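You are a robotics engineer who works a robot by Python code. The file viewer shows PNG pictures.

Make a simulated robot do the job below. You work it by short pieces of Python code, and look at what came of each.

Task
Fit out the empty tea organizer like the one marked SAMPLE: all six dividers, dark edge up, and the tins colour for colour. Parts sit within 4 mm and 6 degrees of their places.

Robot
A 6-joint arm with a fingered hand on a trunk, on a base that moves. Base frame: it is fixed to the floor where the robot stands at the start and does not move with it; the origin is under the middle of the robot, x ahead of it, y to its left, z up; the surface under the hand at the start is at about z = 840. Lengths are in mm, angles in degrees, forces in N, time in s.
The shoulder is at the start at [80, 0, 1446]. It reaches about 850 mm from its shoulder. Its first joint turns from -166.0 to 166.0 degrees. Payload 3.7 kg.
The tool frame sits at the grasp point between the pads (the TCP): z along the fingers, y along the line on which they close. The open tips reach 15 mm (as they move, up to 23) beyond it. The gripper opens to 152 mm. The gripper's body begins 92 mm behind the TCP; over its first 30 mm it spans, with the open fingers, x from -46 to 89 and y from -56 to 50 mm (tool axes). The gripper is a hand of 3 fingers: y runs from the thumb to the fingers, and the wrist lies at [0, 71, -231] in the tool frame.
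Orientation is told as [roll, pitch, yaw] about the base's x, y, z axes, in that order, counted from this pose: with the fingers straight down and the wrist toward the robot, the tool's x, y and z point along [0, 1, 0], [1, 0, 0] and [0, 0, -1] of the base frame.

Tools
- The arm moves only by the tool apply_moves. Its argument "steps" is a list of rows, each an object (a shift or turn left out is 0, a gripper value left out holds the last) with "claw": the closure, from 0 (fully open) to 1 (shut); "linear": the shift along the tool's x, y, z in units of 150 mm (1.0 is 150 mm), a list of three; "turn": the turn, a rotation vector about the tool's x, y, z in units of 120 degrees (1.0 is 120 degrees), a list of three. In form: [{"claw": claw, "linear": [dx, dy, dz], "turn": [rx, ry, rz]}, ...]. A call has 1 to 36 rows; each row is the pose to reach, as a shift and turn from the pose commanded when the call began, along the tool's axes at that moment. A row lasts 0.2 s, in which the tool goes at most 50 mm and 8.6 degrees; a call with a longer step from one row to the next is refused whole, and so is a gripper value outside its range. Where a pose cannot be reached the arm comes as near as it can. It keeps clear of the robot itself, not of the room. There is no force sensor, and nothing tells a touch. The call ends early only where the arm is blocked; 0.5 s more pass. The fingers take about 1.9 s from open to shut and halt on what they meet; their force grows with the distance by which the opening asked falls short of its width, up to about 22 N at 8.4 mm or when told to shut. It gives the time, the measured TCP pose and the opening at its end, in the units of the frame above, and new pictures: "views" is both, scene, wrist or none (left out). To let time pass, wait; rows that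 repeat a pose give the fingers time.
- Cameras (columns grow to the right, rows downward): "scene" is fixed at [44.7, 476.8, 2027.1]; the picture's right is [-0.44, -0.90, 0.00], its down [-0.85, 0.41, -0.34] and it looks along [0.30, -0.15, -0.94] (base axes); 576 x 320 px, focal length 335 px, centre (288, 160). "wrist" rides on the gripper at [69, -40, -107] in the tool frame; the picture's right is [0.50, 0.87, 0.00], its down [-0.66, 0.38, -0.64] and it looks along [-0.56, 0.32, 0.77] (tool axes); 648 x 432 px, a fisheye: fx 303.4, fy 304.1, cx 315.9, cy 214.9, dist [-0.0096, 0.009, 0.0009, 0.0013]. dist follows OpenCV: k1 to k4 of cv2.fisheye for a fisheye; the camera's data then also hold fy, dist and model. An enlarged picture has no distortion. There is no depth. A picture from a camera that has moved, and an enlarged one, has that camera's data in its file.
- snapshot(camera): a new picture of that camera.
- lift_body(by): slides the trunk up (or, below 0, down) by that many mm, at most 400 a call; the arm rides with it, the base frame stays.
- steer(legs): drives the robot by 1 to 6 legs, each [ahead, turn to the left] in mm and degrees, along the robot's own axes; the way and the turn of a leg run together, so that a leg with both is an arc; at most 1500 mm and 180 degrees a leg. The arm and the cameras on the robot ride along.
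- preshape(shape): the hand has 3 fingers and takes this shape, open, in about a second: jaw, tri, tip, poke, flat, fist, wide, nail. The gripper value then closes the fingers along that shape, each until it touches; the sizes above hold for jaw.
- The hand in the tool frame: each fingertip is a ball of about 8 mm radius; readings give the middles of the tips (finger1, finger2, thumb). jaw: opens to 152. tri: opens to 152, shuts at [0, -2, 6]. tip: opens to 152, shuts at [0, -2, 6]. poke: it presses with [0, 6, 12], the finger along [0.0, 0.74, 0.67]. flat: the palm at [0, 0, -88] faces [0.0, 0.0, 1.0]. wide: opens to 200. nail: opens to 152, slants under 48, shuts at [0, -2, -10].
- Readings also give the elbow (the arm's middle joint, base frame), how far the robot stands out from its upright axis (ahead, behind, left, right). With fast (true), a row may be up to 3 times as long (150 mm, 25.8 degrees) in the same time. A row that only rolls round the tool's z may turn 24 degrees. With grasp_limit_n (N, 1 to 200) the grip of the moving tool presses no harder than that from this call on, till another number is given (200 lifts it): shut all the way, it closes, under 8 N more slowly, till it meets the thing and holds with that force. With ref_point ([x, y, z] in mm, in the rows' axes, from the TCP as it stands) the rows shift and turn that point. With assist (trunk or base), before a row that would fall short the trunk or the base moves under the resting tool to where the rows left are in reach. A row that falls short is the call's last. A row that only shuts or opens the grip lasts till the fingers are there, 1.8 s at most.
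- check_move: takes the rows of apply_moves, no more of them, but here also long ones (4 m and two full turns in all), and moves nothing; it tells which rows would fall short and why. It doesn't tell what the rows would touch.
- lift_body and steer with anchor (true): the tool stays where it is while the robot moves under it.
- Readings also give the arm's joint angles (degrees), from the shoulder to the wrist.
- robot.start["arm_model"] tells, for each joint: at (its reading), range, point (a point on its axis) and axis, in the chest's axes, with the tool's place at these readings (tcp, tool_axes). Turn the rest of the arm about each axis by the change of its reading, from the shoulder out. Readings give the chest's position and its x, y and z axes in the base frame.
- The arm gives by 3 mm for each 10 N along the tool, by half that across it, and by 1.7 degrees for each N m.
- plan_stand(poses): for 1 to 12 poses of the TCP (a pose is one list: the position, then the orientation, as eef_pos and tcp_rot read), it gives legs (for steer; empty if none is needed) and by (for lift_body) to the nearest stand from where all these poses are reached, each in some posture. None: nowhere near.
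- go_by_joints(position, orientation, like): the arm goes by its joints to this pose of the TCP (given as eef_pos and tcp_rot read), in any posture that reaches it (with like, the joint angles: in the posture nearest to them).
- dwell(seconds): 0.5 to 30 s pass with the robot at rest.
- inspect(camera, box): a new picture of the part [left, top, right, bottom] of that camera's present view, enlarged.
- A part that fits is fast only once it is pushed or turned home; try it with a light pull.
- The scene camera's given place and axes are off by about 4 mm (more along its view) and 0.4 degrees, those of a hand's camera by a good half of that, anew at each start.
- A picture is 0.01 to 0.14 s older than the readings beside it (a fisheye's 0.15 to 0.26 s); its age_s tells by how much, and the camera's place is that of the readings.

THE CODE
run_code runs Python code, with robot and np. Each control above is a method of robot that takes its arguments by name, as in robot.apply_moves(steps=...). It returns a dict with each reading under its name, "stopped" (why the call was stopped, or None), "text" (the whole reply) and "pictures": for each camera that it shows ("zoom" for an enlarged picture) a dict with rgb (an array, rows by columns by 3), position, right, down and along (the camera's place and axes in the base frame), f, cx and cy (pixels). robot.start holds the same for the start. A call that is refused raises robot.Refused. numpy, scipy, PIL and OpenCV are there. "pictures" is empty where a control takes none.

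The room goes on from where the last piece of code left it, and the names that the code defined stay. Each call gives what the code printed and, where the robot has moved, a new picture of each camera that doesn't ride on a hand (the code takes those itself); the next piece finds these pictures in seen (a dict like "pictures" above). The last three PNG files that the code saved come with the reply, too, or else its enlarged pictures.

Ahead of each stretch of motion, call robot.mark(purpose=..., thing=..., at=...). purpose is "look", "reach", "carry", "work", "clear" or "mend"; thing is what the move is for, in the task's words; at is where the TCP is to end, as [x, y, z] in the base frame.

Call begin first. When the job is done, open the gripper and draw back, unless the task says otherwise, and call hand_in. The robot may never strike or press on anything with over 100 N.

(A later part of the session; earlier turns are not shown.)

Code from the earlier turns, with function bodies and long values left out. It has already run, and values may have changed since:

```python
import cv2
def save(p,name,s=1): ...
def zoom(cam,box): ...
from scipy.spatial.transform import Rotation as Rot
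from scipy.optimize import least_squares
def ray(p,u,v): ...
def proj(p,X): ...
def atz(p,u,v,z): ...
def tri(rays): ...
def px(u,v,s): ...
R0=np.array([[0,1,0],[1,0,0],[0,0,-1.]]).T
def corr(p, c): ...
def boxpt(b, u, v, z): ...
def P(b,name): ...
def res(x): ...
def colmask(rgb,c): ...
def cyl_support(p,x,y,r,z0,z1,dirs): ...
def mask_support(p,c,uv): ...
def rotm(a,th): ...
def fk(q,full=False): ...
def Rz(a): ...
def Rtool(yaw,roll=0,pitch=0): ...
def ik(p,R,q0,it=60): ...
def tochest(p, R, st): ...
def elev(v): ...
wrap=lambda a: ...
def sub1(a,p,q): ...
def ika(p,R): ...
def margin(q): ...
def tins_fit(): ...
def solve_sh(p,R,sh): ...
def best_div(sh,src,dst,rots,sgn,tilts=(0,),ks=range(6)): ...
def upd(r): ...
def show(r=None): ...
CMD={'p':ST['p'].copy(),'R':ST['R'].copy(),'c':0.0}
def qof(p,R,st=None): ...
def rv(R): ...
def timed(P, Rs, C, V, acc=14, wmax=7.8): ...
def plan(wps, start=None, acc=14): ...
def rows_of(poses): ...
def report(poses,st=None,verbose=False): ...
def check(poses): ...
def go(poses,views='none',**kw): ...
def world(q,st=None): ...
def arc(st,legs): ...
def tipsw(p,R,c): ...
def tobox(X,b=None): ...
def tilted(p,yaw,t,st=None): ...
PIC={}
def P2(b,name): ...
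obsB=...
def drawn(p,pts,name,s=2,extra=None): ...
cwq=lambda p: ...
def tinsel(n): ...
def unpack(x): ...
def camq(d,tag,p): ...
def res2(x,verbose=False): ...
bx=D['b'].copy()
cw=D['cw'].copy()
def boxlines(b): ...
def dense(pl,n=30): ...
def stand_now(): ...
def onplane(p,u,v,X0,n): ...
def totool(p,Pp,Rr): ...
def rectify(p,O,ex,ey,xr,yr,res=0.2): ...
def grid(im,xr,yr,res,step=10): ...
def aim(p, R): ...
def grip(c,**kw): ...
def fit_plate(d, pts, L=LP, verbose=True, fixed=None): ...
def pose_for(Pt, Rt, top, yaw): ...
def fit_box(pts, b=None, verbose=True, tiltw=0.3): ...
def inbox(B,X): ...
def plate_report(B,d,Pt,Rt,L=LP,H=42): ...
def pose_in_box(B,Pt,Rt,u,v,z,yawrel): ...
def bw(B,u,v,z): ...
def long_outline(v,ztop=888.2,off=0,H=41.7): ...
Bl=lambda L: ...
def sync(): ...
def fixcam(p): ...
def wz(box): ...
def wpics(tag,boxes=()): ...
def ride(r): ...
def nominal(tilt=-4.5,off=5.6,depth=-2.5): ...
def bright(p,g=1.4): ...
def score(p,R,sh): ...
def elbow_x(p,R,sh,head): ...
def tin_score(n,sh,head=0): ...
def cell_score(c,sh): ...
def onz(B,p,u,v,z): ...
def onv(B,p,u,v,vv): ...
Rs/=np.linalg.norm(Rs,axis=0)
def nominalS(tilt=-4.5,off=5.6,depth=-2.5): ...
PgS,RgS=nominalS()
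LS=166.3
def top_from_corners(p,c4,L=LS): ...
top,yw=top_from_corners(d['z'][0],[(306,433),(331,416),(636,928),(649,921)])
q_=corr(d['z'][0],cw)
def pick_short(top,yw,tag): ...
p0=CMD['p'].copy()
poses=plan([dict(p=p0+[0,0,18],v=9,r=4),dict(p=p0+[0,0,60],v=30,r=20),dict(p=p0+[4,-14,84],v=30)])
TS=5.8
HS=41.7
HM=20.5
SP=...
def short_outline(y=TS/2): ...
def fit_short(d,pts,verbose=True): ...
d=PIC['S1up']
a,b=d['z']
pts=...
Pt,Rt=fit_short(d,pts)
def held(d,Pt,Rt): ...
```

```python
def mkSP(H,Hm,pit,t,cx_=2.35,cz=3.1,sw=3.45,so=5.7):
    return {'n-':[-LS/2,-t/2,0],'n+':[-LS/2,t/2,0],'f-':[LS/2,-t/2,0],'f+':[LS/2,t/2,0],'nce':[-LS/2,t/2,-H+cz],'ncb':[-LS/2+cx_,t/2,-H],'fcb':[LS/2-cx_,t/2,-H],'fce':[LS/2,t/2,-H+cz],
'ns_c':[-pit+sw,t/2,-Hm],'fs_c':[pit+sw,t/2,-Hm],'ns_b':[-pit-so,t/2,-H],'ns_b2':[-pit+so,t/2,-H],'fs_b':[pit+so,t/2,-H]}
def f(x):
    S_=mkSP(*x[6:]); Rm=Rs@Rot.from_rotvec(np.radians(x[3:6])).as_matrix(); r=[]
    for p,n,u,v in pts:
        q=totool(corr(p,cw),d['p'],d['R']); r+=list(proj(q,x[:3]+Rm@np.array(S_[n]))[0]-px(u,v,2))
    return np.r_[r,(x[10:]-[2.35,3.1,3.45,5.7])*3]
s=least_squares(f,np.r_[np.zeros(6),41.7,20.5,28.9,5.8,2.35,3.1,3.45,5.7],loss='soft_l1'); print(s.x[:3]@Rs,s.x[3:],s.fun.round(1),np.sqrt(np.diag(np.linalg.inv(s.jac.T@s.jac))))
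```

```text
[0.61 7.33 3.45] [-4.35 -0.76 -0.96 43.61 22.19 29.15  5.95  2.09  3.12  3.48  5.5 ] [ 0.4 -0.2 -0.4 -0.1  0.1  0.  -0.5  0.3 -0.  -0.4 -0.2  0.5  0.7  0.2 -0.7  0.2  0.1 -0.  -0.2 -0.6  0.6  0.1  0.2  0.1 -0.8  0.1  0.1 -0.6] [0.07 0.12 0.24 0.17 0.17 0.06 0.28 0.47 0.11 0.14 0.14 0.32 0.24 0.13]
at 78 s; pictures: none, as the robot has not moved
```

```python
LS=165.0;HS=43.3;HM=22.0;TS=5.9
SP=mkSP(HS,HM,28.9,TS,2.1,3.1,3.45,5.5)
Pt,Rt=fit_short(d,pts)
def carry_short(Pt,Rt,u,off=(0,0,0),ztop=947):
    pT,RT=pose_for(Pt,Rt,boxpt(bx,u,-0.5,ztop)+off,bx[2]-90)
    yw=Rot.from_matrix(RT@R0.T).as_euler('xyz',degrees=True); print(pT,yw)
    poses=plan([dict(p=[468,480,968],R=Rtool(-97,2,-1),r=110),dict(p=[478,130,970],R=Rtool(-153,2,-1),r=90),dict(p=pT+[0,0,36],R=RT,r=20),dict(p=pT,R=RT,v=14)])
    report(poses)
    for p,R,c in poses[-9:]:
        o=p+R@Pt; Rw=R@Rt; print(tobox([o+Rw@[82.5,0,-HS],o+Rw@[-82.5,0,-HS]]).round(0).tolist())
    check(poses+[(pT-[0,0,58],RT,1.0)]); return poses
poses=carry_short(Pt,Rt,-86.7,(0,-1.5,0))
```

```text
plate in hand [0.05 7.59 4.25] [-4.35 -0.77 -0.96] res [ 0.3 -0.2 -0.5 -0.1  0.2 -0.  -0.4  0.4  0.  -0.2 -0.2  0.4  0.9  0.4 -0.6  0.2  0.1 -0.  -0.3 -0.8  0.5  0.   0.3  0.1] sd [0.07 0.09 0.16 0.14 0.13 0.05]
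[ 513.17 -149.85  942.19] [   4.13   -1.54 -163.82]
rows 24 joint margins [ 56.  65.  12. 127.   7.  31.] max step 10.1
[[128.0, -172.0, 933.0], [157.0, -10.0, 932.0]]
[[89.0, -157.0, 934.0], [111.0, 7.0, 933.0]]
[[50.0, -140.0, 936.0], [67.0, 24.0, 934.0]]
[[10.0, -124.0, 937.0], [23.0, 41.0, 936.0]]
[[-29.0, -107.0, 938.0], [-22.0, 57.0, 937.0]]
[[-65.0, -92.0, 939.0], [-63.0, 73.0, 939.0]]
[[-87.0, -83.0, 929.0], [-87.0, 82.0, 929.0]]
[[-88.0, -83.0, 913.0], [-88.0, 82.0, 913.0]]
[[-88.0, -83.0, 904.0], [-88.0, 82.0, 904.0]]
every row is in reach
fingertips at the last pose, as now bent (base frame): [[510.0, -164.0, 880.0], [508.0, -145.0, 878.0], [519.0, -149.0, 878.0]]
at 78 s; pictures: scene
```

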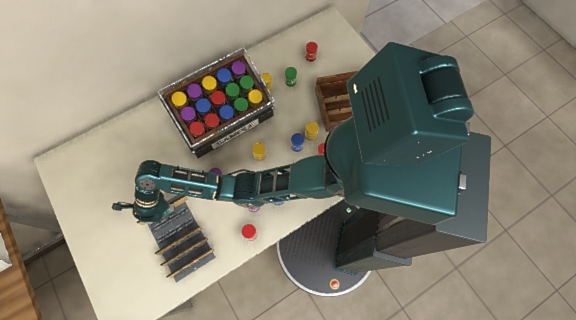

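```python
fr=-4*Rz(bx[2])[:,0]
poses=carry_short(Pt,Rt,-86.7,fr+[0,-1.5,0])
r=go(poses)
d=wpics('S1over',([190,0,380,180],[300,150,460,320],[60,0,330,260]))
save(bright(d['full']),'a.png',2); save(bright(d['z'][0]),'b.png',2); save(bright(d['z'][2]),'c.png',2)
```

```text
[ 509.3  -148.84  942.19] [   4.13   -1.54 -163.82]
rows 24 joint margins [ 56.  65.  12. 127.   7.  31.] max step 9.9
[[128.0, -173.0, 933.0], [158.0, -10.0, 932.0]]
[[90.0, -158.0, 934.0], [112.0, 6.0, 933.0]]
[[50.0, -142.0, 935.0], [68.0, 22.0, 934.0]]
[[11.0, -126.0, 937.0], [23.0, 38.0, 936.0]]
[[-29.0, -111.0, 938.0], [-21.0, 54.0, 937.0]]
[[-65.0, -96.0, 939.0], [-63.0, 69.0, 939.0]]
[[-87.0, -87.0, 929.0], [-87.0, 78.0, 929.0]]
[[-88.0, -87.0, 913.0], [-88.0, 78.0, 913.0]]
[[-88.0, -87.0, 904.0], [-88.0, 78.0, 904.0]]
every row is in reach
fingertips at the last pose, as now bent (base frame): [[506.0, -163.0, 880.0], [504.0, -144.0, 878.0], [515.0, -148.0, 878.0]]
err [ 1.5 -0.5  0.3] [ 0.2  -0.2   0.01]
t 83.5 pos [510.8, -149.3, 942.5] rot [4.0, -1.3, -163.8] w 1.2 stopped None
 q [108.1, 36.4, 0.0, 70.3, 35.8, -90.7, 109.9] base [133.2, 205.2, 49.9] chest [133.9, 204.2, 1386.8]
 tips [[12.1, 7.2, 4.8], [-5.8, 2.4, 5.0], [0.9, -5.8, 5.9]]
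at 84 s; pictures: scene, a.png, b.png, c.png
```

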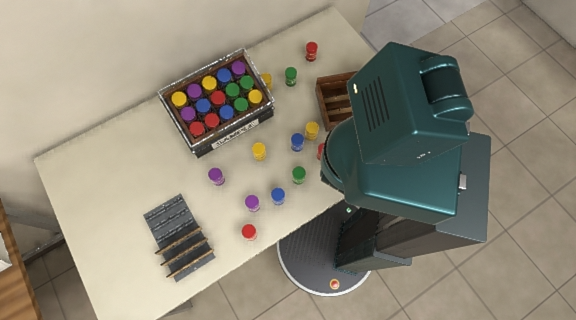

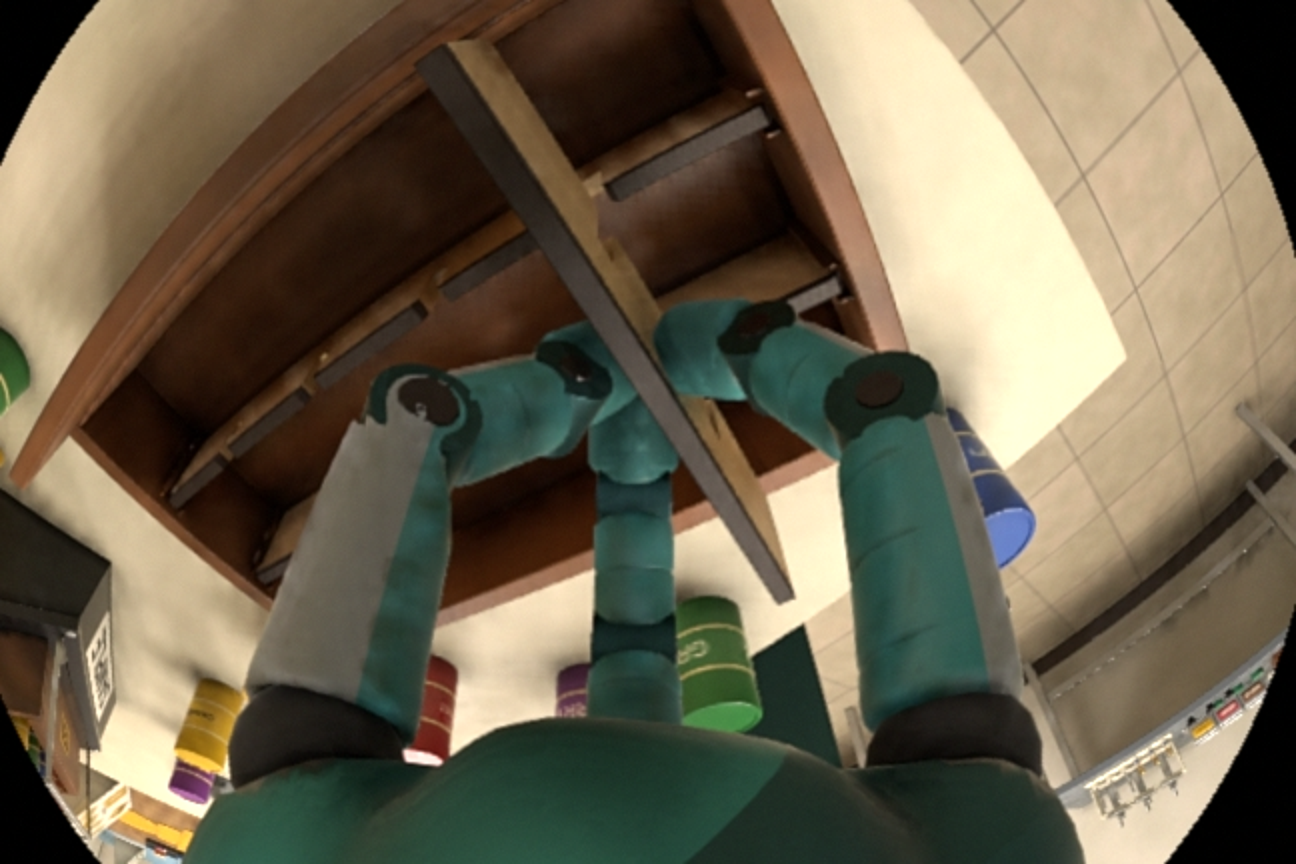

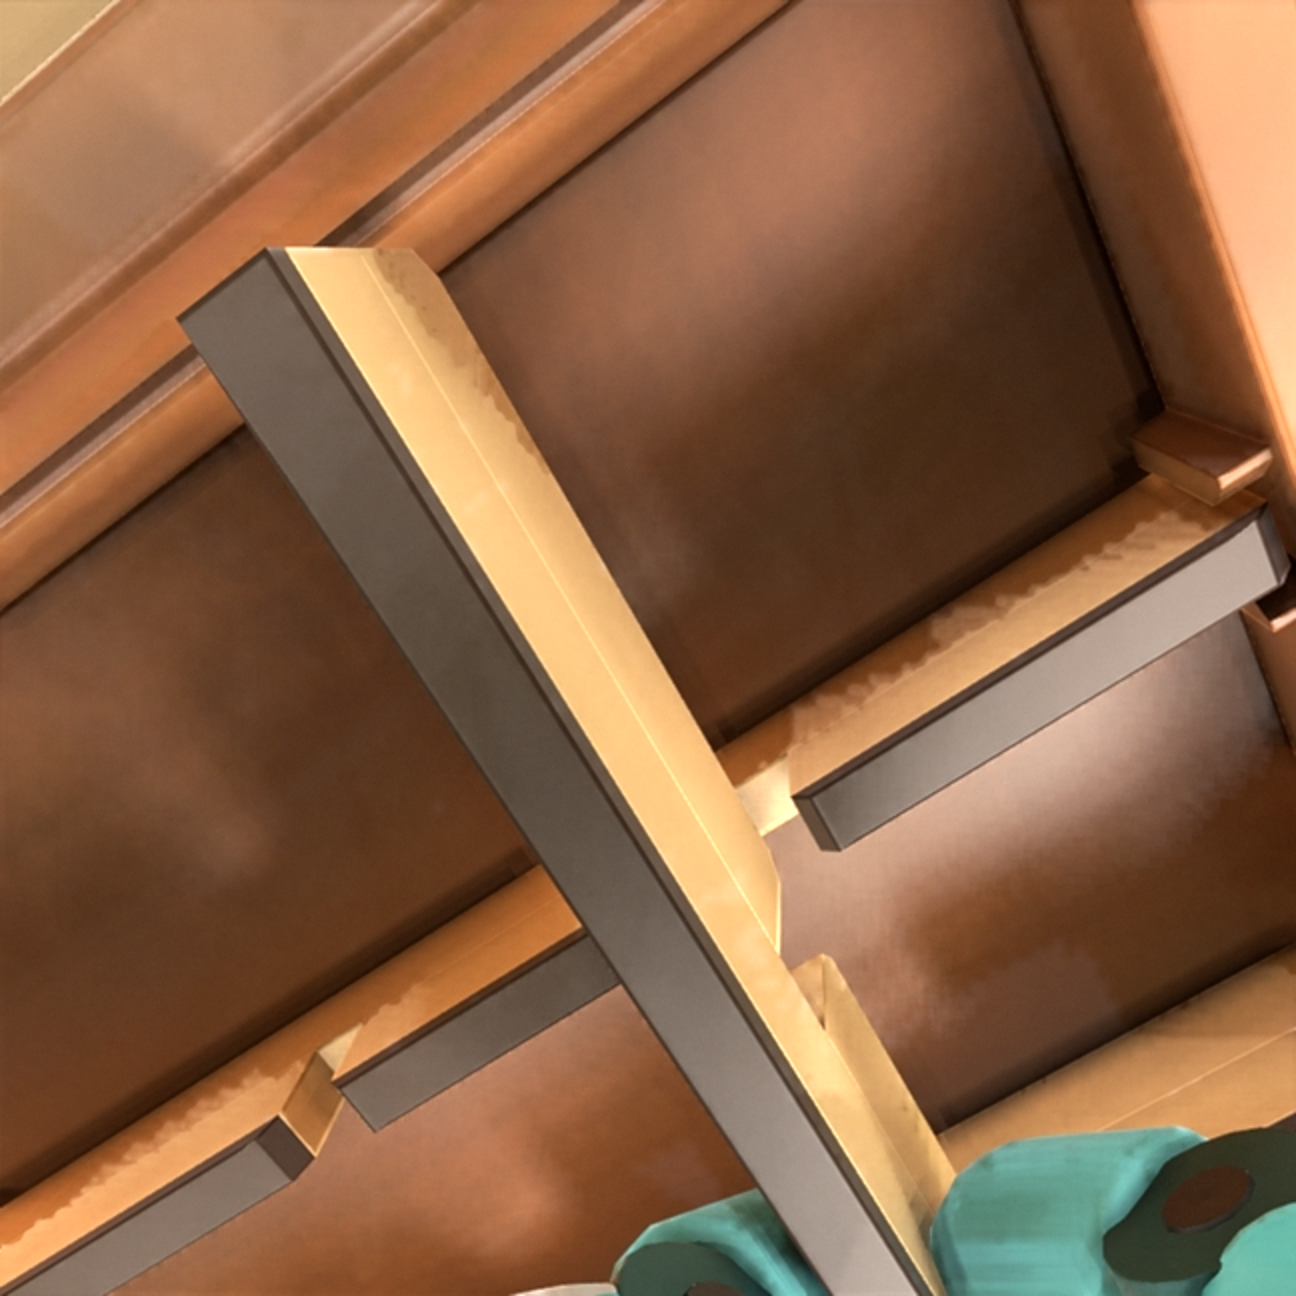

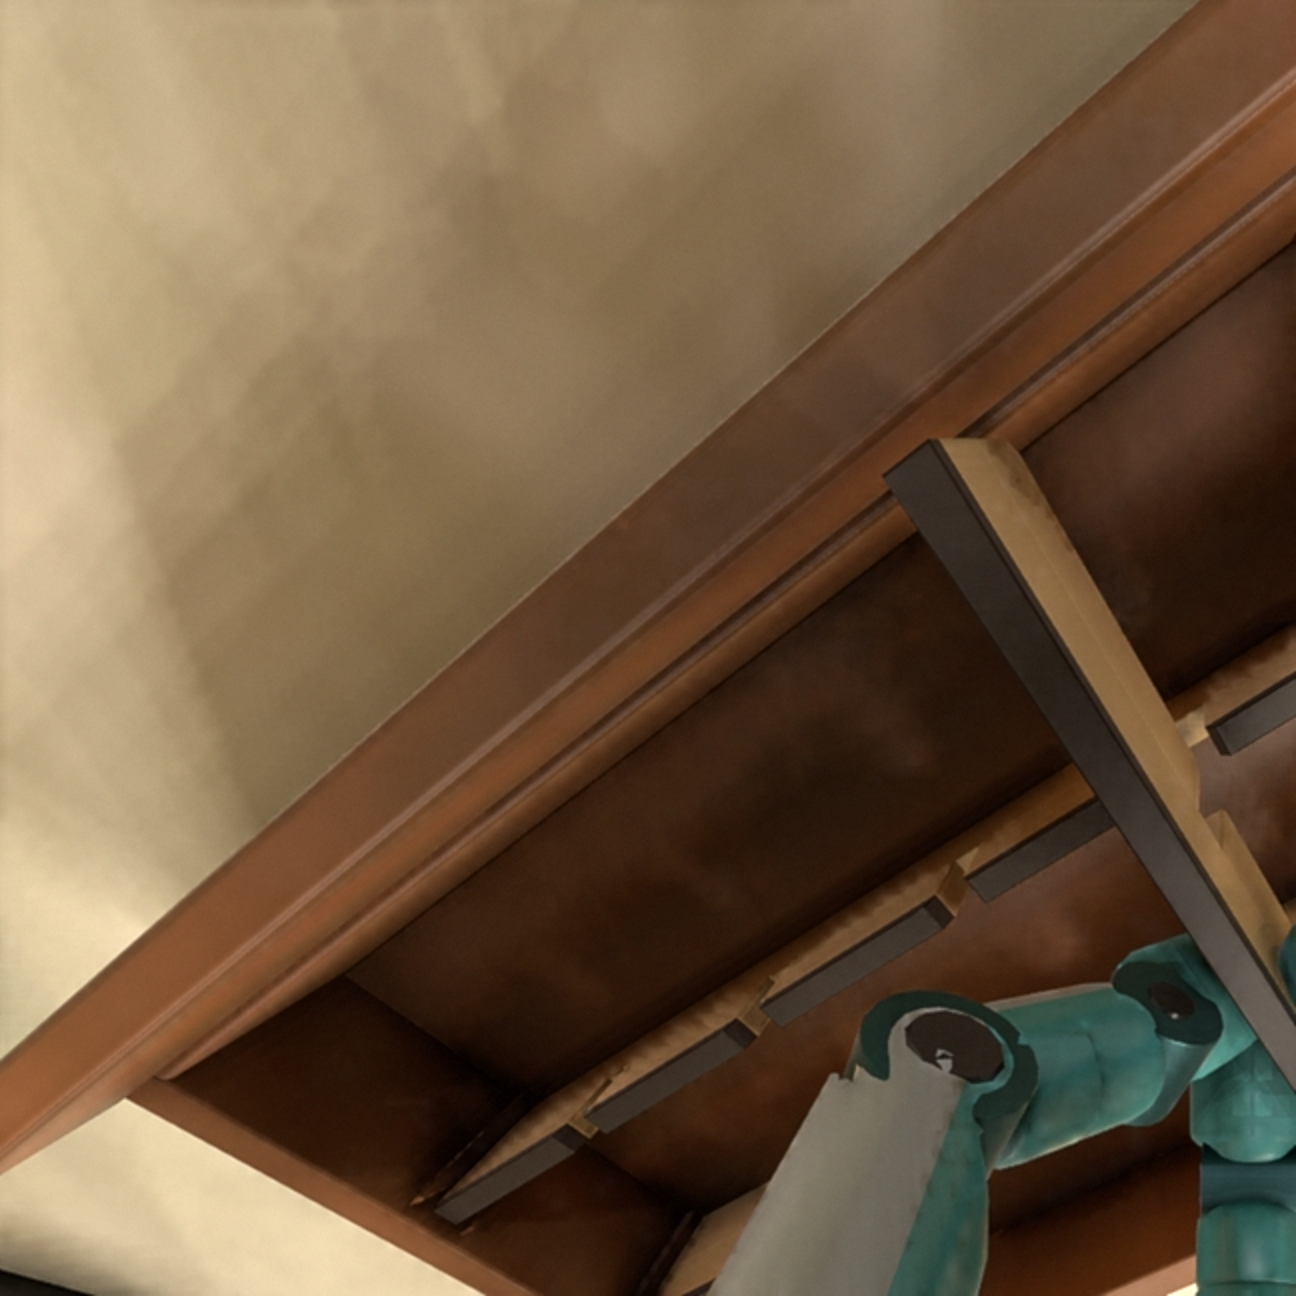

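```python
e=wz([330,30,460,180]); d['z'].append(e)
save(bright(d['z'][1],1.2),'a.png',2); save(bright(e,1.2),'b.png',2)
```

```text
at 84 s; pictures: a.png, b.png
```

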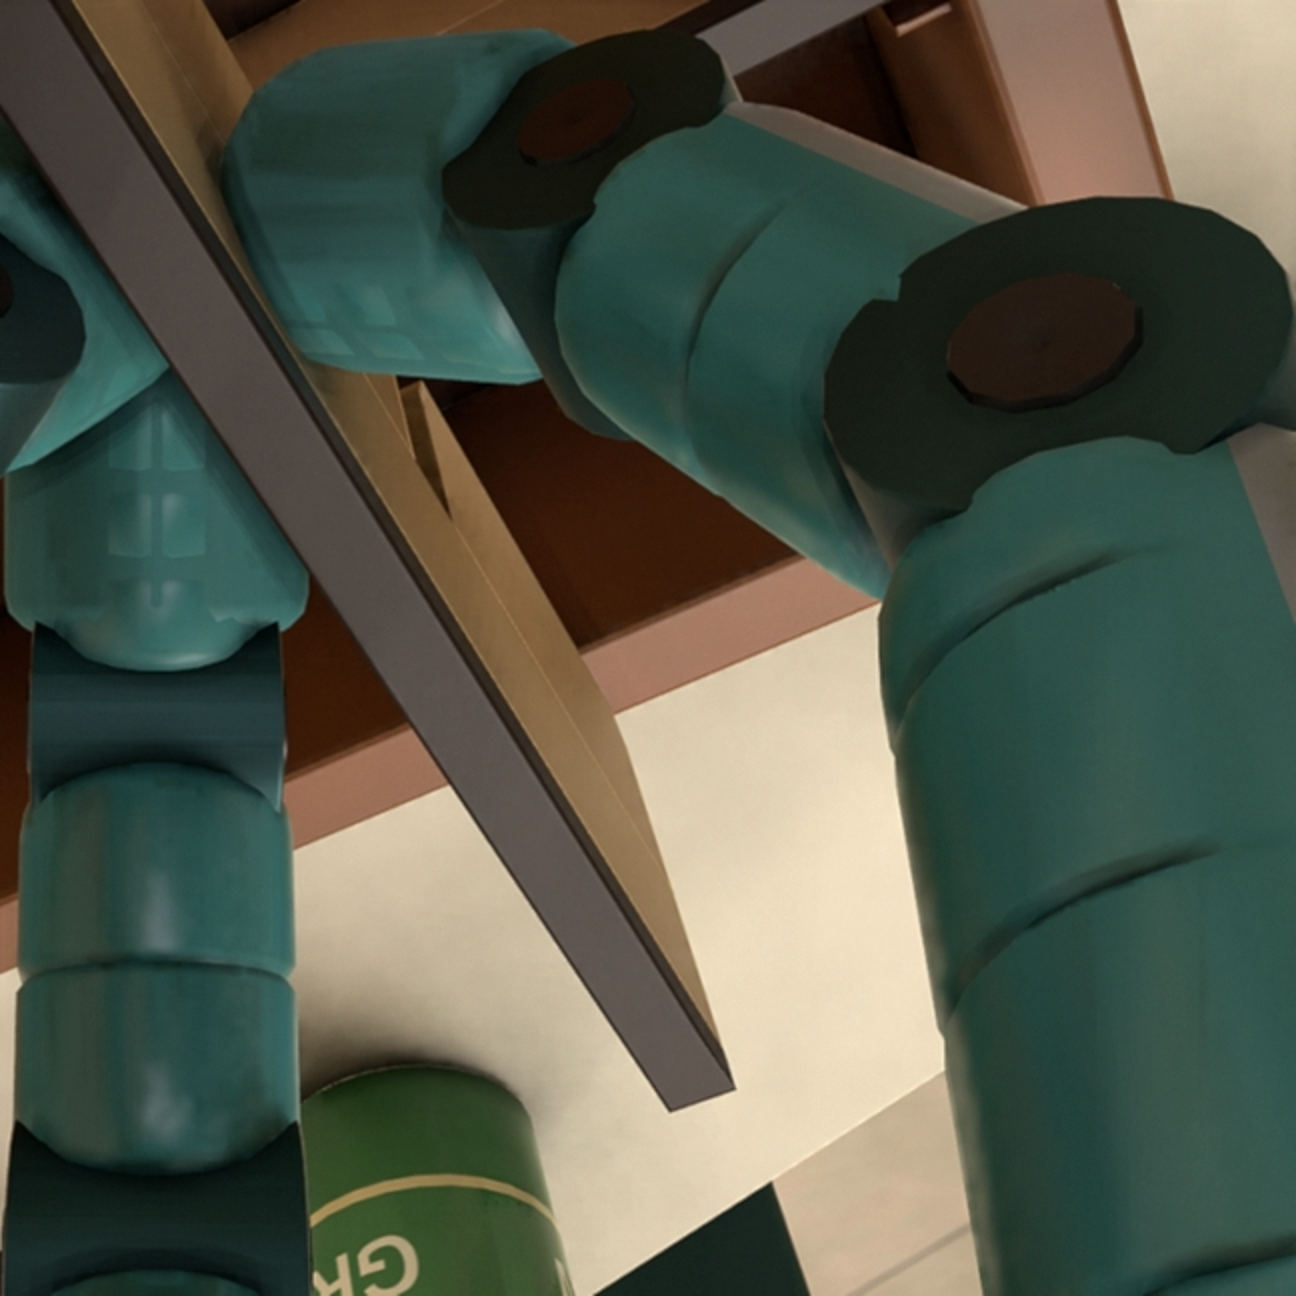

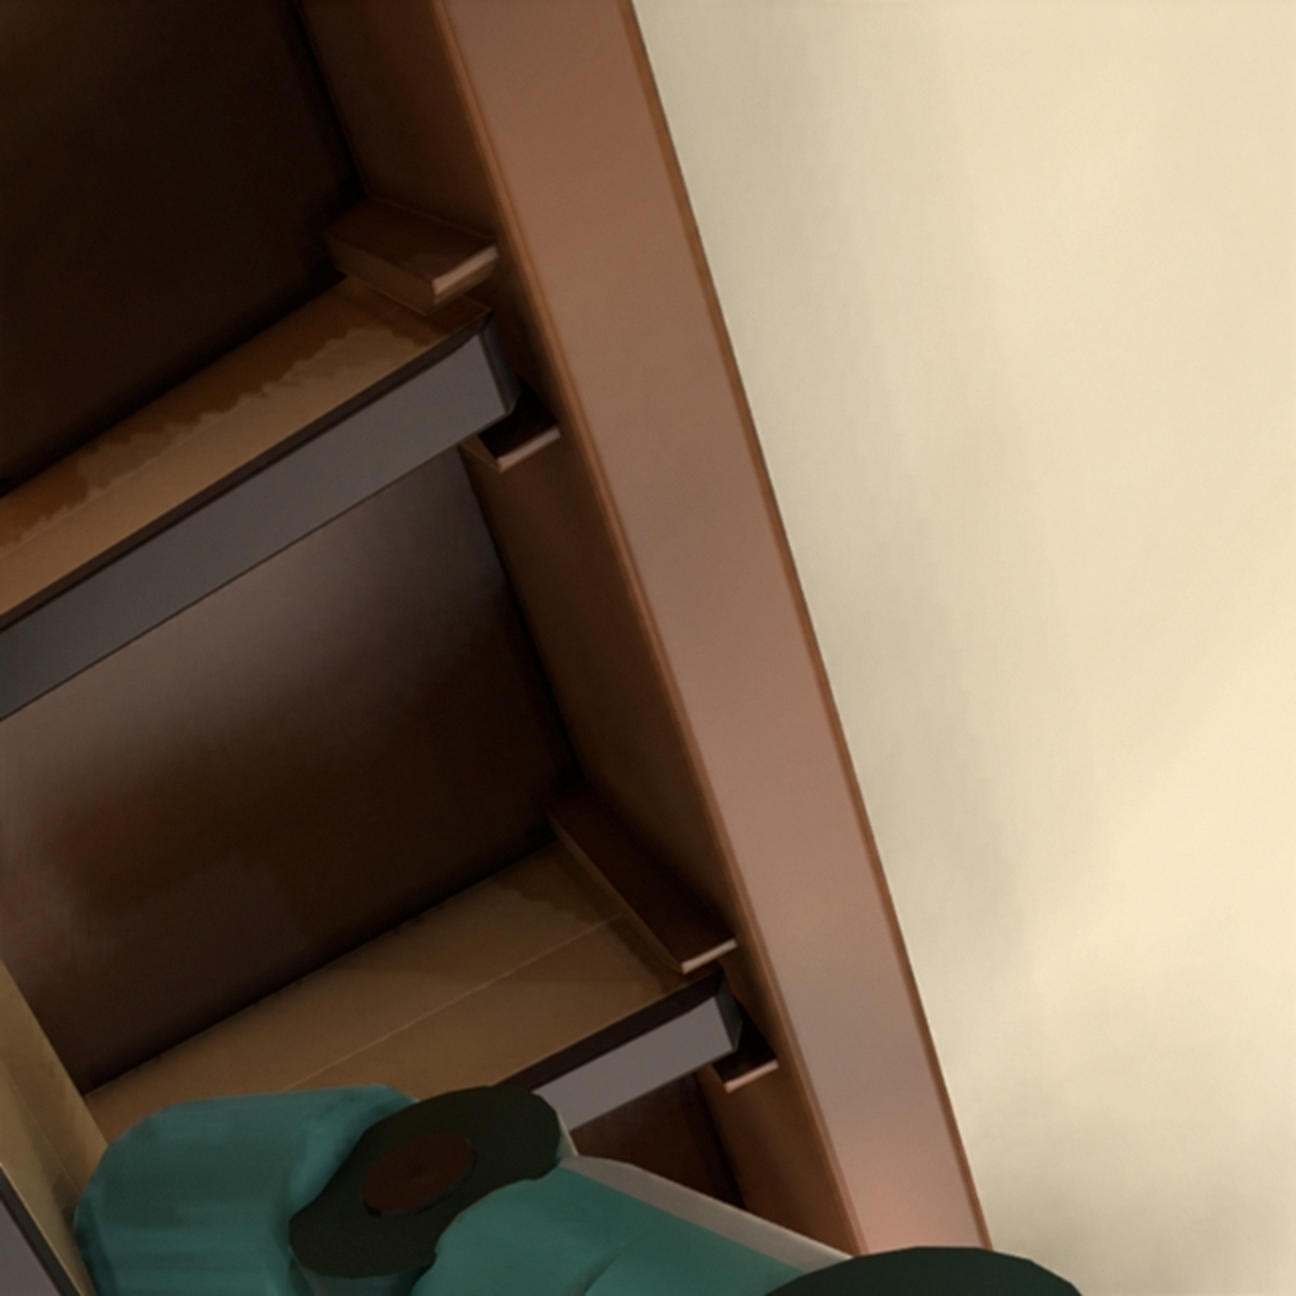

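```python
ZT=889.5
def fit_grid(pts,tiltw=0.15,verbose=True):
    c=np.array([bx[0],bx[1],890.])
    def f(x):
        Rm=Rot.from_rotvec(np.radians(x[3:6])).as_matrix(); r=[]
        for p,n,u,v in pts:
            if isinstance(n,str): X=P2(bx,n)
            else:
                k,uu,side=n[:3]; o=x[6:8] if k=='B' else x[8:10]
                X=boxpt(bx,uu+o[0],(28.9 if k=='B' else -28.9)+o[1]+side*2.95,ZT+x[10]+(n[3] if len(n)>3 else 0))
            sc=corr(p,cw); dist=np.linalg.norm(X-sc['position']); mmpx=dist/sc['f']
            r+=list((proj(sc,c+Rm@(X-c)+x[:3])[0]-px(u,v,2))/np.hypot(0.7,0.15/mmpx))
        return np.r_[r,x[3:5]/tiltw,x[6:10]/0.6,x[10]/0.7]
    s=least_squares(f,np.zeros(11),loss='soft_l1'); x=s.x
    if verbose: print('grid offset',x[:6].round(2),'back du,dv',x[6:8].round(2),'front',x[8:10].round(2),'dz',x[10].round(2),'\n res',s.fun.round(1))
    Rb=Rot.from_rotvec(np.radians(x[3:6])).as_matrix()@Rz(bx[2])
    return (c+x[:3],Rb),x[6:]
def short_report(B,d,Pt,Rt):
    o=d['p']+d['R']@Pt; Rw=d['R']@Rt
    for nm,X in [('top back',[-LS/2,0,0]),('top front',[LS/2,0,0]),('bot back',[-LS/2,0,-HS]),('bot front',[LS/2,0,-HS])]: print(nm,'u,v,z',inbox(B,o+Rw@X)[0])
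a,b,c,e=d['z']
gp=[(e,'rRBBi',434,288),(e,'rRBBw',496,252),(e,'rRBFi',499,465),(e,'rRBFw',559,431),(e,'rRFBi',683,968),(e,'rRFBw',735,943),(e,'rRFFi',726,1087),(e,'rRFFw',776,1064),
(e,('F',-137.5,1),713,997),(e,('F',-137.5,-1),735,1050),(e,('B',-137.5,1),480,337),(e,('B',-137.5,-1),510,413),
(a,('B',-92.3,1),810,797),(a,('B',-92.3,-1),842,849),(a,('B',-34.5,1),342,1088),(a,('B',-34.5,-1),376,1131),(a,('B',-23.3,1),257,1139),(a,('B',-23.3,-1),293,1181),
(c,('B',137.5,1),434,1211),(c,('B',137.5,-1),458,1225),(c,('B',23.3,1),763,1008),(c,('B',23.3,-1),781,1024),(c,('B',34.5,1),724,1033),(c,('B',34.5,-1),743,1048),(c,'BLif',345,975)]
B,G=fit_grid(gp)
pts=[(a,'n-',176,319),(a,'n+',269,247),(a,'nce',413,249),(a,'ncb',441,281),(a,'ns_c',824,1029),(a,'ns_b',769,850),(a,'ns_b2',829,957),(b,'f-',671,1111),(b,'f+',736,1089),(b,'fcb',614,714),(b,'fs_c',451,518),(b,'fs_b',422,383)]
Pt,Rt=fit_short(d,pts); short_report(B,d,Pt,Rt)
```

```text
grid offset [-3.2  -2.95 -2.74 -0.14 -0.07  0.3 ] back du,dv [-0.22 -0.48] front [-0.34 -0.05] dz 2.18 
 res [ 0.3 -0.3 -0.8 -0.9  0.6  0.6 -0.8  0.5  0.5  0.1 -0.4 -0.3  1.   0.7  0.1  0.2  0.4 -0.4 -0.7  0.4 -2.5 -1.  -2.8  1.3  1.6 -1.7  1.1 -0.2 -1.  -0.5  0.6
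  0.5  0.5 -0.5  1.6  0.1 -0.1  0.1 -0.4 -0.1 -2.3  0.7  0.1  3.  -0.6 -0.8  1.3  1.6  0.1 -1.1 -0.9 -0.4 -0.4 -0.8 -0.6 -0.1  3.1]
plate in hand [-0.33  7.33  4.58] [-3.36 -0.65 -1.21] res [ 1.  -0.5 -1.1  0.5  0.3  0.1 -0.5  0.1 -0.1 -0.9 -0.1  0.   0.8  0.1 -0.4  0.6  0.5  0.  -1.  -1.3  0.5  0.5  0.  -0.1] sd [0.08 0.11 0.17 0.16 0.14 0.06]
top back u,v,z [-85.1   80.75 949.94]
top front u,v,z [-83.52 -84.24 949.83]
bot back u,v,z [-85.76  80.78 906.65]
bot front u,v,z [-84.18 -84.22 906.53]
at 84 s; pictures: none, as the robot has not moved
```

```python
V=[]
d0=PIC['L2over']; a0,b0=d0['z']
V.append([(a0,'rLBBw',364,230),(a0,'rLBBi',401,230),(a0,'rLBFw',436,336),(a0,'rLBFi',469,337),(a0,'rLFBw',619,616),(a0,'rLFBi',647,616),(a0,'rLFFw',660,678),(a0,'rLFFi',686,678),
(b0,'rRBBi',780,290),(b0,'rRBBw',812,290),(b0,'rRBFi',716,385),(b0,'rRBFw',746,385),(b0,'rRFBi',553,633),(b0,'rRFBw',577,633),(b0,'rRFFi',514,687),(b0,'rRFFw',538,687)])
a0,b0=PIC['L1done']['z'][2:4]
V.append([(a0,'rLBBw',216,561),(a0,'rLBBi',250,561),(a0,'rLBFw',263,656),(a0,'rLBFi',296,656),(a0,'rLFBw',397,933),(a0,'rLFBi',425,933),
(b0,'rRBBi',1017,569),(b0,'rRBBw',1052,569),(b0,'rRBFi',971,663),(b0,'rRBFw',1003,663),(b0,'rRFBi',841,934),(b0,'rRFBw',868,934),(b0,'rRFFi',808,997),(b0,'rRFFw',836,997),
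(a0,('B',92.3,1),583,593),(a0,('B',92.3,-1),596,635),(a0,('B',81.1,1),664,594),(a0,('B',34.5,1),996,593),(a0,('B',34.5,-1),1001,635),(a0,('B',23.3,1),1078,593),(a0,('B',23.3,-1),1082,635),
(b0,('B',-23.3,1),201,601),(b0,('B',-23.3,-1),198,643),(b0,('B',-34.5,1),283,601),(b0,('B',-34.5,-1),277,643),(b0,('B',-92.3,1),688,601),(b0,('B',-92.3,-1),675,643),(b0,('B',-137.5,1),1014,600),(b0,('B',-137.5,-1),995,642),(a0,('B',137.5,1),252,594),(a0,('B',137.5,-1),273,637),(a0,('F',137.5,1),422,951),(b0,('F',-137.5,1),841,953)])
V.append(gp)
V.append([(p,n,u,v) for t,p,s_,n,u,v in obsB if t=='start'])
def f(x,verbose=False):
    b=bx.copy(); b[3],b[4],b[7],b[9],b[10],b[11]=x[:6]; zt,ue,so,th=x[6:10]; oB,oF=x[10:12],x[12:14]; r=[]; c0=np.array([bx[0],bx[1],890.])
    for i,pp in enumerate(V):
        y=x[14+6*i:20+6*i]; Rm=Rot.from_rotvec(np.radians(y[3:])).as_matrix()
        for p,n,u,v in pp:
            if isinstance(n,str): X=P2(b,n)
            else:
                k,uu,side=n[:3]; o=oB if k=='B' else oF
                if abs(uu)>130: uu=np.sign(uu)*ue
                else:
                    cc=min((-86.7,-28.9,28.9,86.7),key=lambda t:abs(t-uu)); uu=cc+np.sign(uu-cc)*so
                X=boxpt(b,uu+o[0],(28.9 if k=='B' else -28.9)+o[1]+side*th/2,zt)
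            sc=corr(p,cw); mmpx=np.linalg.norm(X-sc['position'])/sc['f']
            e_=(proj(sc,c0+Rm@(X-c0)+y[:3])[0]-px(u,v,2))/np.hypot(0.7,0.1/mmpx); r+=list(e_)
            if verbose and np.abs(e_).max()>1.5: print(i,n,e_)
        r+=list(y[3:5]/0.3)
    return np.r_[r,x[10:14]/0.6]
s=least_squares(f,np.r_[bx[3],bx[4],bx[7],bx[9],bx[10],bx[11],890,137.5,5.6,5.9,np.zeros(4+24)],loss='soft_l1'); f(s.x,True)
sd=np.sqrt(np.diag(np.linalg.inv(s.jac.T@s.jac))); print(s.x[:14]); print(sd[:14]); print(s.x[14:].reshape(4,6))
```

```text
2 ('B', 23.3, -1) [0.61 2.12]
2 BLif [ 0.38 -1.79]
3 BLit [-0.27 -6.46]
3 BLif [ 0.8  -2.05]
3 BRit [-5.35  0.25]
3 rLFBw [0.11 1.57]
3 rLBFw [ 3.13 -0.07]
3 rRFBw [-2.89  0.94]
3 rRBFi [ 1.82 -0.74]
[283.   167.72 846.2    4.65  57.88  12.93 891.31 138.67   5.76   5.69  -0.03  -0.61   0.22  -0.27]
[0.48 0.58 0.33 0.06 0.13 0.07 0.28 0.16 0.06 0.08 0.11 0.14 0.15 0.18]
[[-0.29 -2.   -1.81 -0.05 -0.27  0.12]
 [ 0.22 -1.55 -0.04 -0.14  0.19  0.12]
 [-3.18 -2.5  -3.39 -0.14  0.03  0.24]
 [ 0.25 -0.38 -0.51  0.02  0.01  0.21]]
at 84 s; pictures: none, as the robot has not moved
```

```python
bx[3],bx[4],bx[7],bx[9],bx[10],bx[11]=283.0,167.7,846.2,4.65,57.88,12.93; ZT=891.3
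def remap(gp):
    out=[]
    for p,n,u,v in gp:
        if not isinstance(n,str):
            k,uu,side=n[:3]
            if abs(uu)>130: uu=np.sign(uu)*138.67
            else:
                cc=min((-86.7,-28.9,28.9,86.7),key=lambda t:abs(t-uu)); uu=cc+np.sign(uu-cc)*5.75
            n=(k,uu,side*0.97)
        out.append((p,n,u,v))
    return out
B,G=fit_grid(remap(gp)); short_report(B,d,Pt,Rt)
robot.mark(purpose='work',thing='first short divider',at=[511,-153,890])
ut=-86.7+(G[0]+G[2])/2; vt=(G[1]+G[3])/2; print(ut,vt)
pa,Ra=pose_in_box(B,Pt,Rt,ut,vt,897+HS,-90); print(pa-CMD['p'],rv(Ra@CMD['R'].T))
poses=plan([dict(p=pa+[0,0,4],R=Ra,v=4,r=1.5),dict(p=pa,v=3)]); r=go(poses)
d=wpics('S1rim',([190,0,380,180],[300,150,460,320],[60,0,330,260],[330,30,460,180]))
```

```text
grid offset [-3.21 -2.49 -3.31 -0.1   0.02  0.25] back du,dv [-0.04 -0.6 ] front [ 0.16 -0.44] dz -0.13 
 res [ 0.2  0.6 -0.1 -0.5  0.1  0.6 -0.4  0.1  0.   0.4 -0.2 -0.4  0.3  0.4  0.2 -0.4  0.7 -0.1 -0.7 -0.2  0.  -1.2 -0.8 -0.1  0.5 -0.1 -0.6  0.4 -0.4 -0.2  0.5
 -0.1  0.3  0.3  0.6  0.  -0.3  0.2 -1.2 -0.3 -1.1  0.3  0.7  2.1  0.  -1.   1.4  1.   0.1 -1.3 -0.7  0.1 -0.1 -1.   0.3 -0.7 -0.2]
top back u,v,z [-85.47  80.85 950.65]
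top front u,v,z [-84.01 -84.14 950.28]
bot back u,v,z [-86.14  80.94 907.35]
bot front u,v,z [-84.67 -84.05 906.98]
-86.63708988670518 -0.5185119602299144
[  0.56  -2.05 -10.05] [ 0.88 -0.1   0.51]
err [ 1.  -1.3  0.8] [-0.34 -0.2  -0.  ]
t 84.5 pos [510.9, -152.2, 932.9] rot [3.7, -1.1, -163.3] w 1.2 stopped None
 q [108.6, 36.7, 0.0, 67.4, 36.5, -89.3, 107.8] base [133.2, 205.2, 49.9] chest [133.9, 204.4, 1386.8]
 tips [[12.1, 7.2, 4.8], [-5.8, 2.4, 5.0], [0.9, -5.8, 5.9]]
at 84 s; pictures: scene, 241_zoom.png, 242_zoom.png, 243_zoom.png
```

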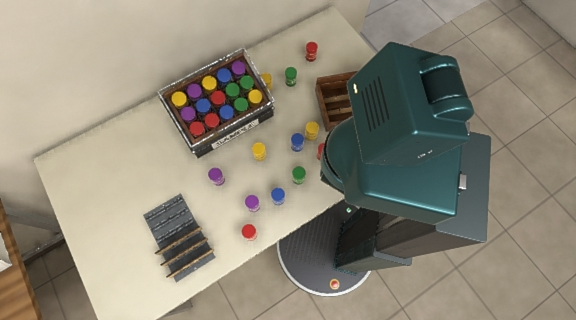

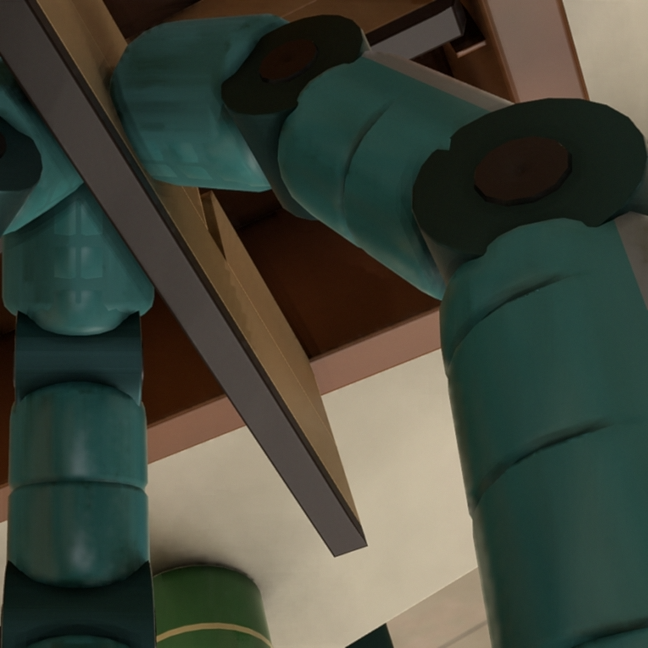

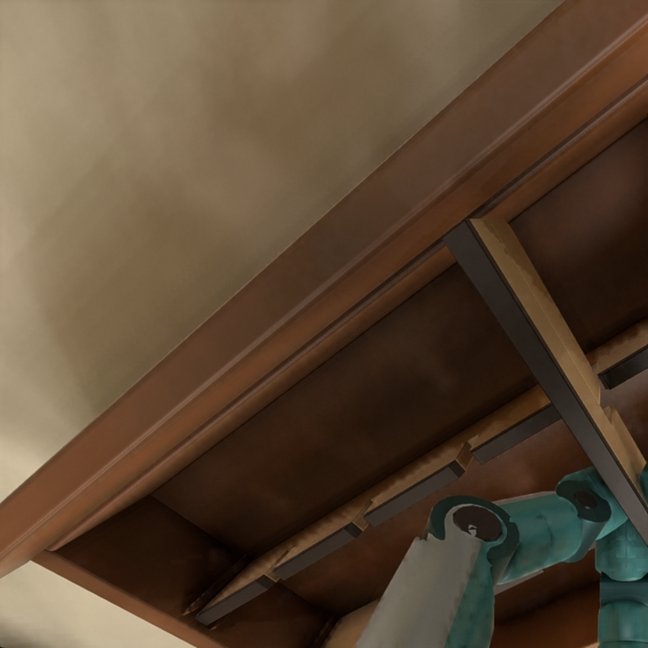

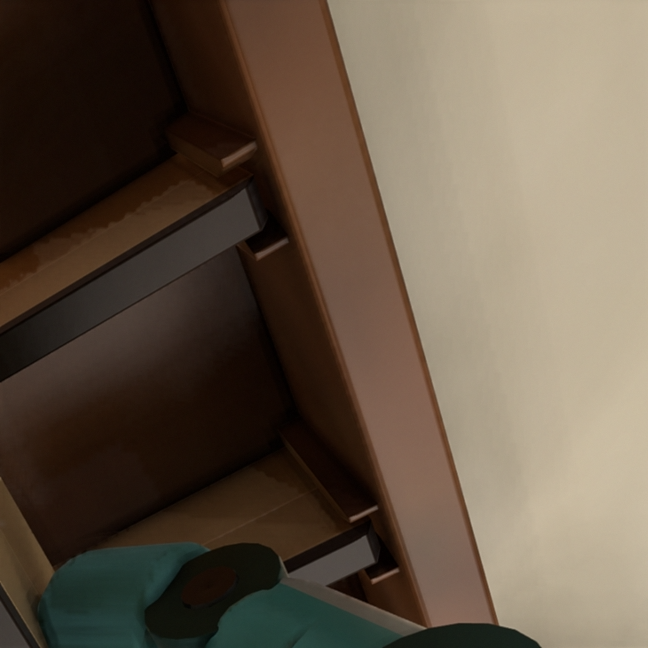

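```python
def gridX(n,B,G):
    if isinstance(n,str): 
        X=(P2(bx,n)-[bx[0],bx[1],890])@Rz(bx[2]); return B[0]+B[1]@X
    k,uu,side=n[:3]; o=G[0:2] if k=='B' else G[2:4]
    return bw(B,uu+o[0],(28.9 if k=='B' else -28.9)+o[1]+side*2.95,ZT+G[4])
def gray(p): return cv2.GaussianBlur(np.log(p['rgb'].astype(np.float32).mean(2)+8),(0,0),0.7)
def match(p0,uv0,p1,uv1,h=9,s=14):
    T=cv2.getRectSubPix(gray(p0),(2*h+1,2*h+1),tuple(map(float,uv0))); S=cv2.getRectSubPix(gray(p1),(2*(h+s)+1,)*2,tuple(map(float,uv1)))
    M=cv2.matchTemplate(S,T,cv2.TM_CCOEFF_NORMED); j,i=np.unravel_index(M.argmax(),M.shape)
    if not(0<i<2*s and 0<j<2*s): return None,0
    dx=(M[j,i-1]-M[j,i+1])/(2*(M[j,i-1]-2*M[j,i]+M[j,i+1])); dy=(M[j-1,i]-M[j+1,i])/(2*(M[j-1,i]-2*M[j,i]+M[j+1,i]))
    return np.array(uv1)+[i-s+dx,j-s+dy],M[j,i]
def track(pts,d0,d1,B=None,G=None,thr=0.85):
    out=[]
    for p,n,u,v in pts:
        k=[i for i,z in enumerate(d0['z']) if z is p][0]; p1=d1['z'][k]; uv0=np.array(px(u,v,2))
        uv1=uv0 if B is None else uv0+proj(corr(p1,cw),gridX(n,B,G))[0]-proj(corr(p,cw),gridX(n,B,G))[0]
        if min(uv1)<10 or max(uv1)>638: continue
        m,sc=match(p,uv0,p1,uv1)
        if sc>thr: out.append((p1,n,(m[0]+.5)*2-.5,(m[1]+.5)*2-.5))
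    print('tracked',len(out),'of',len(pts)); return out
gp=remap(gp); d0=PIC['S1over']
gp1=track(gp,d0,d,B,G); pts1=track(pts,d0,d,thr=0.8)
B,G=fit_grid(gp1); Pt,Rt=fit_short(d,pts1); short_report(B,d,Pt,Rt)
def gridlines(B,G):
    L=[]
    for k,v0,o in (('B',28.9,G[0:2]),('F',-28.9,G[2:4])):
        ed=[-138.67,-92.45,-80.95,-34.65,-23.15,23.15,34.65,80.95,92.45,138.67]
        for i in range(0,10,2):
            L.append(dense(np.array([bw(B,u+o[0],v0+o[1]+s_*2.86,ZT+G[4]) for u,s_ in [(ed[i],1),(ed[i+1],1),(ed[i+1],-1),(ed[i],-1),(ed[i],1)]]),4))
    return L
drawn(corr(bright(d['z'][0],1.2),cw),gridlines(B,G)+held(d,Pt,Rt),'a.png')
```

```text
tracked 25 of 25
tracked 9 of 12
grid offset [-1.54 -1.53 -1.39  0.22  0.01  0.29] back du,dv [-0.04 -0.59] front [ 0.2  -0.47] dz -0.2 
 res [ 0.4  0.3 -0.4 -0.3  0.3  0.7 -0.   0.1  0.2  0.2 -0.6 -0.1  0.   0.2  0.1 -0.4  0.8  0.  -0.9 -0.3  0.6 -1.6 -0.4 -0.3  0.4 -0.  -2.5  1.2 -0.6 -0.2  0.2
 -0.4 -0.   0.7  0.6 -0.1  0.3 -0.  -0.3 -1.2 -1.7  0.7  1.1  2.  -0.3 -0.3  0.9  1.3 -0.  -1.7  1.4  0.1 -0.1 -1.   0.3 -0.8 -0.3]
plate in hand [-0.21  7.14  3.92] [-3.07 -1.11 -1.2 ] res [-2.5 -1.7  6.8  9.6  0.3 -0.4 -3.1  0.8  0.3 -1.3 -0.7  0.1  0.1 -0.4  0.6  0.5  0.3  0.2] sd [0.2  0.17 0.39 0.35 0.29 0.14]
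top back u,v,z [-87.62  80.38 937.63]
top front u,v,z [-87.52 -84.62 938.75]
bot back u,v,z [-88.09  80.09 894.33]
bot front u,v,z [-87.98 -84.91 895.45]
at 84 s; pictures: a.png
```

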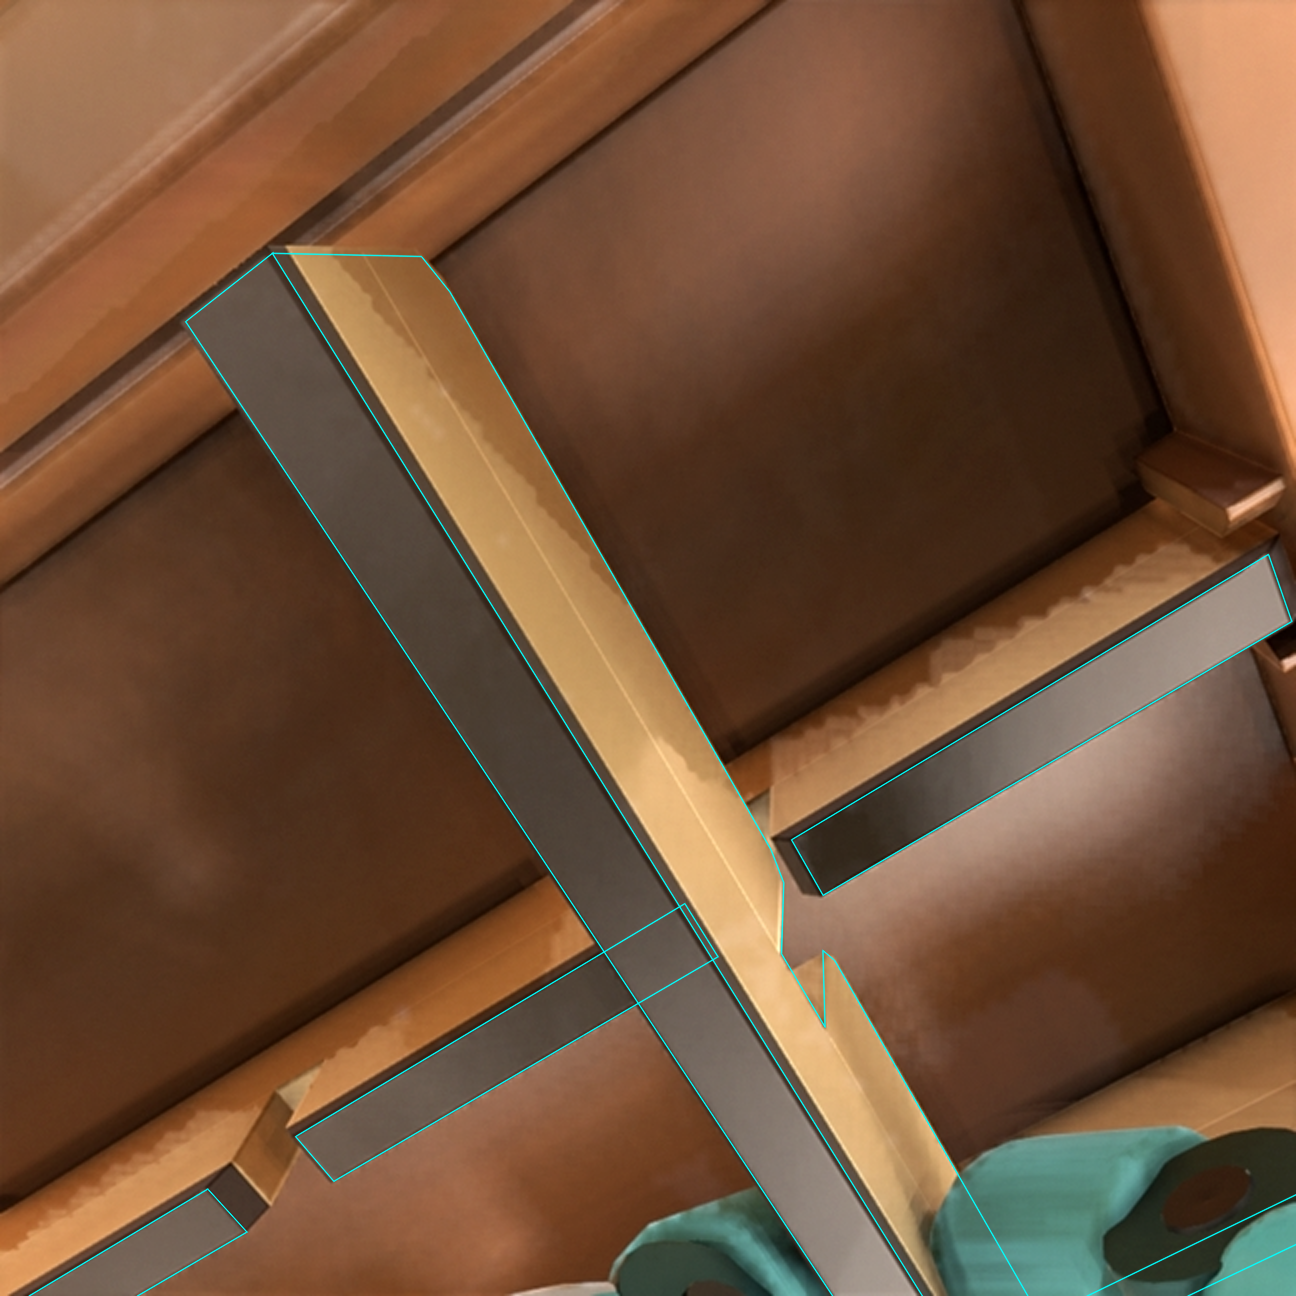

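```python
Pt,Rt=fit_short(d0,pts); short_report(B,d,Pt,Rt)
B_,G_=fit_grid(gp1,tiltw=0.05); short_report(B_,d,Pt,Rt)
```

```text
plate in hand [-0.33  7.33  4.58] [-3.36 -0.65 -1.21] res [ 1.  -0.5 -1.1  0.5  0.3  0.1 -0.5  0.1 -0.1 -0.9 -0.1  0.   0.8  0.1 -0.4  0.6  0.5  0.  -1.  -1.3  0.5  0.5  0.  -0.1] sd [0.08 0.11 0.17 0.16 0.14 0.06]
top back u,v,z [-87.76  80.49 938.96]
top front u,v,z [-87.68 -84.51 938.75]
bot back u,v,z [-88.    80.55 895.66]
bot front u,v,z [-87.91 -84.45 895.45]
grid offset [-1.45 -1.52 -1.45  0.1  -0.01  0.29] back du,dv [-0.08 -0.63] front [ 0.2  -0.41] dz -0.13 
 res [ 0.3  0.2 -0.4 -0.5  0.3  0.6 -0.  -0.   0.2  0.4 -0.5  0.1  0.   0.4  0.1 -0.2  0.8  0.  -0.8 -0.3  0.9 -1.6 -0.1 -0.2  0.3  0.1 -2.6  1.3 -0.9 -0.1 -0.
 -0.3 -0.3  0.7  0.4 -0.1  0.6 -0.6  0.1 -1.7 -1.8  0.6  1.1  1.9 -0.4 -0.5  0.9  1.2  0.2 -2.3  2.  -0.3 -0.1 -1.1  0.3 -0.7 -0.2]
top back u,v,z [-87.89  80.45 938.78]
top front u,v,z [-87.8  -84.55 938.72]
bot back u,v,z [-88.05  80.47 895.48]
bot front u,v,z [-87.95 -84.53 895.42]
at 84 s; pictures: none, as the robot has not moved
```

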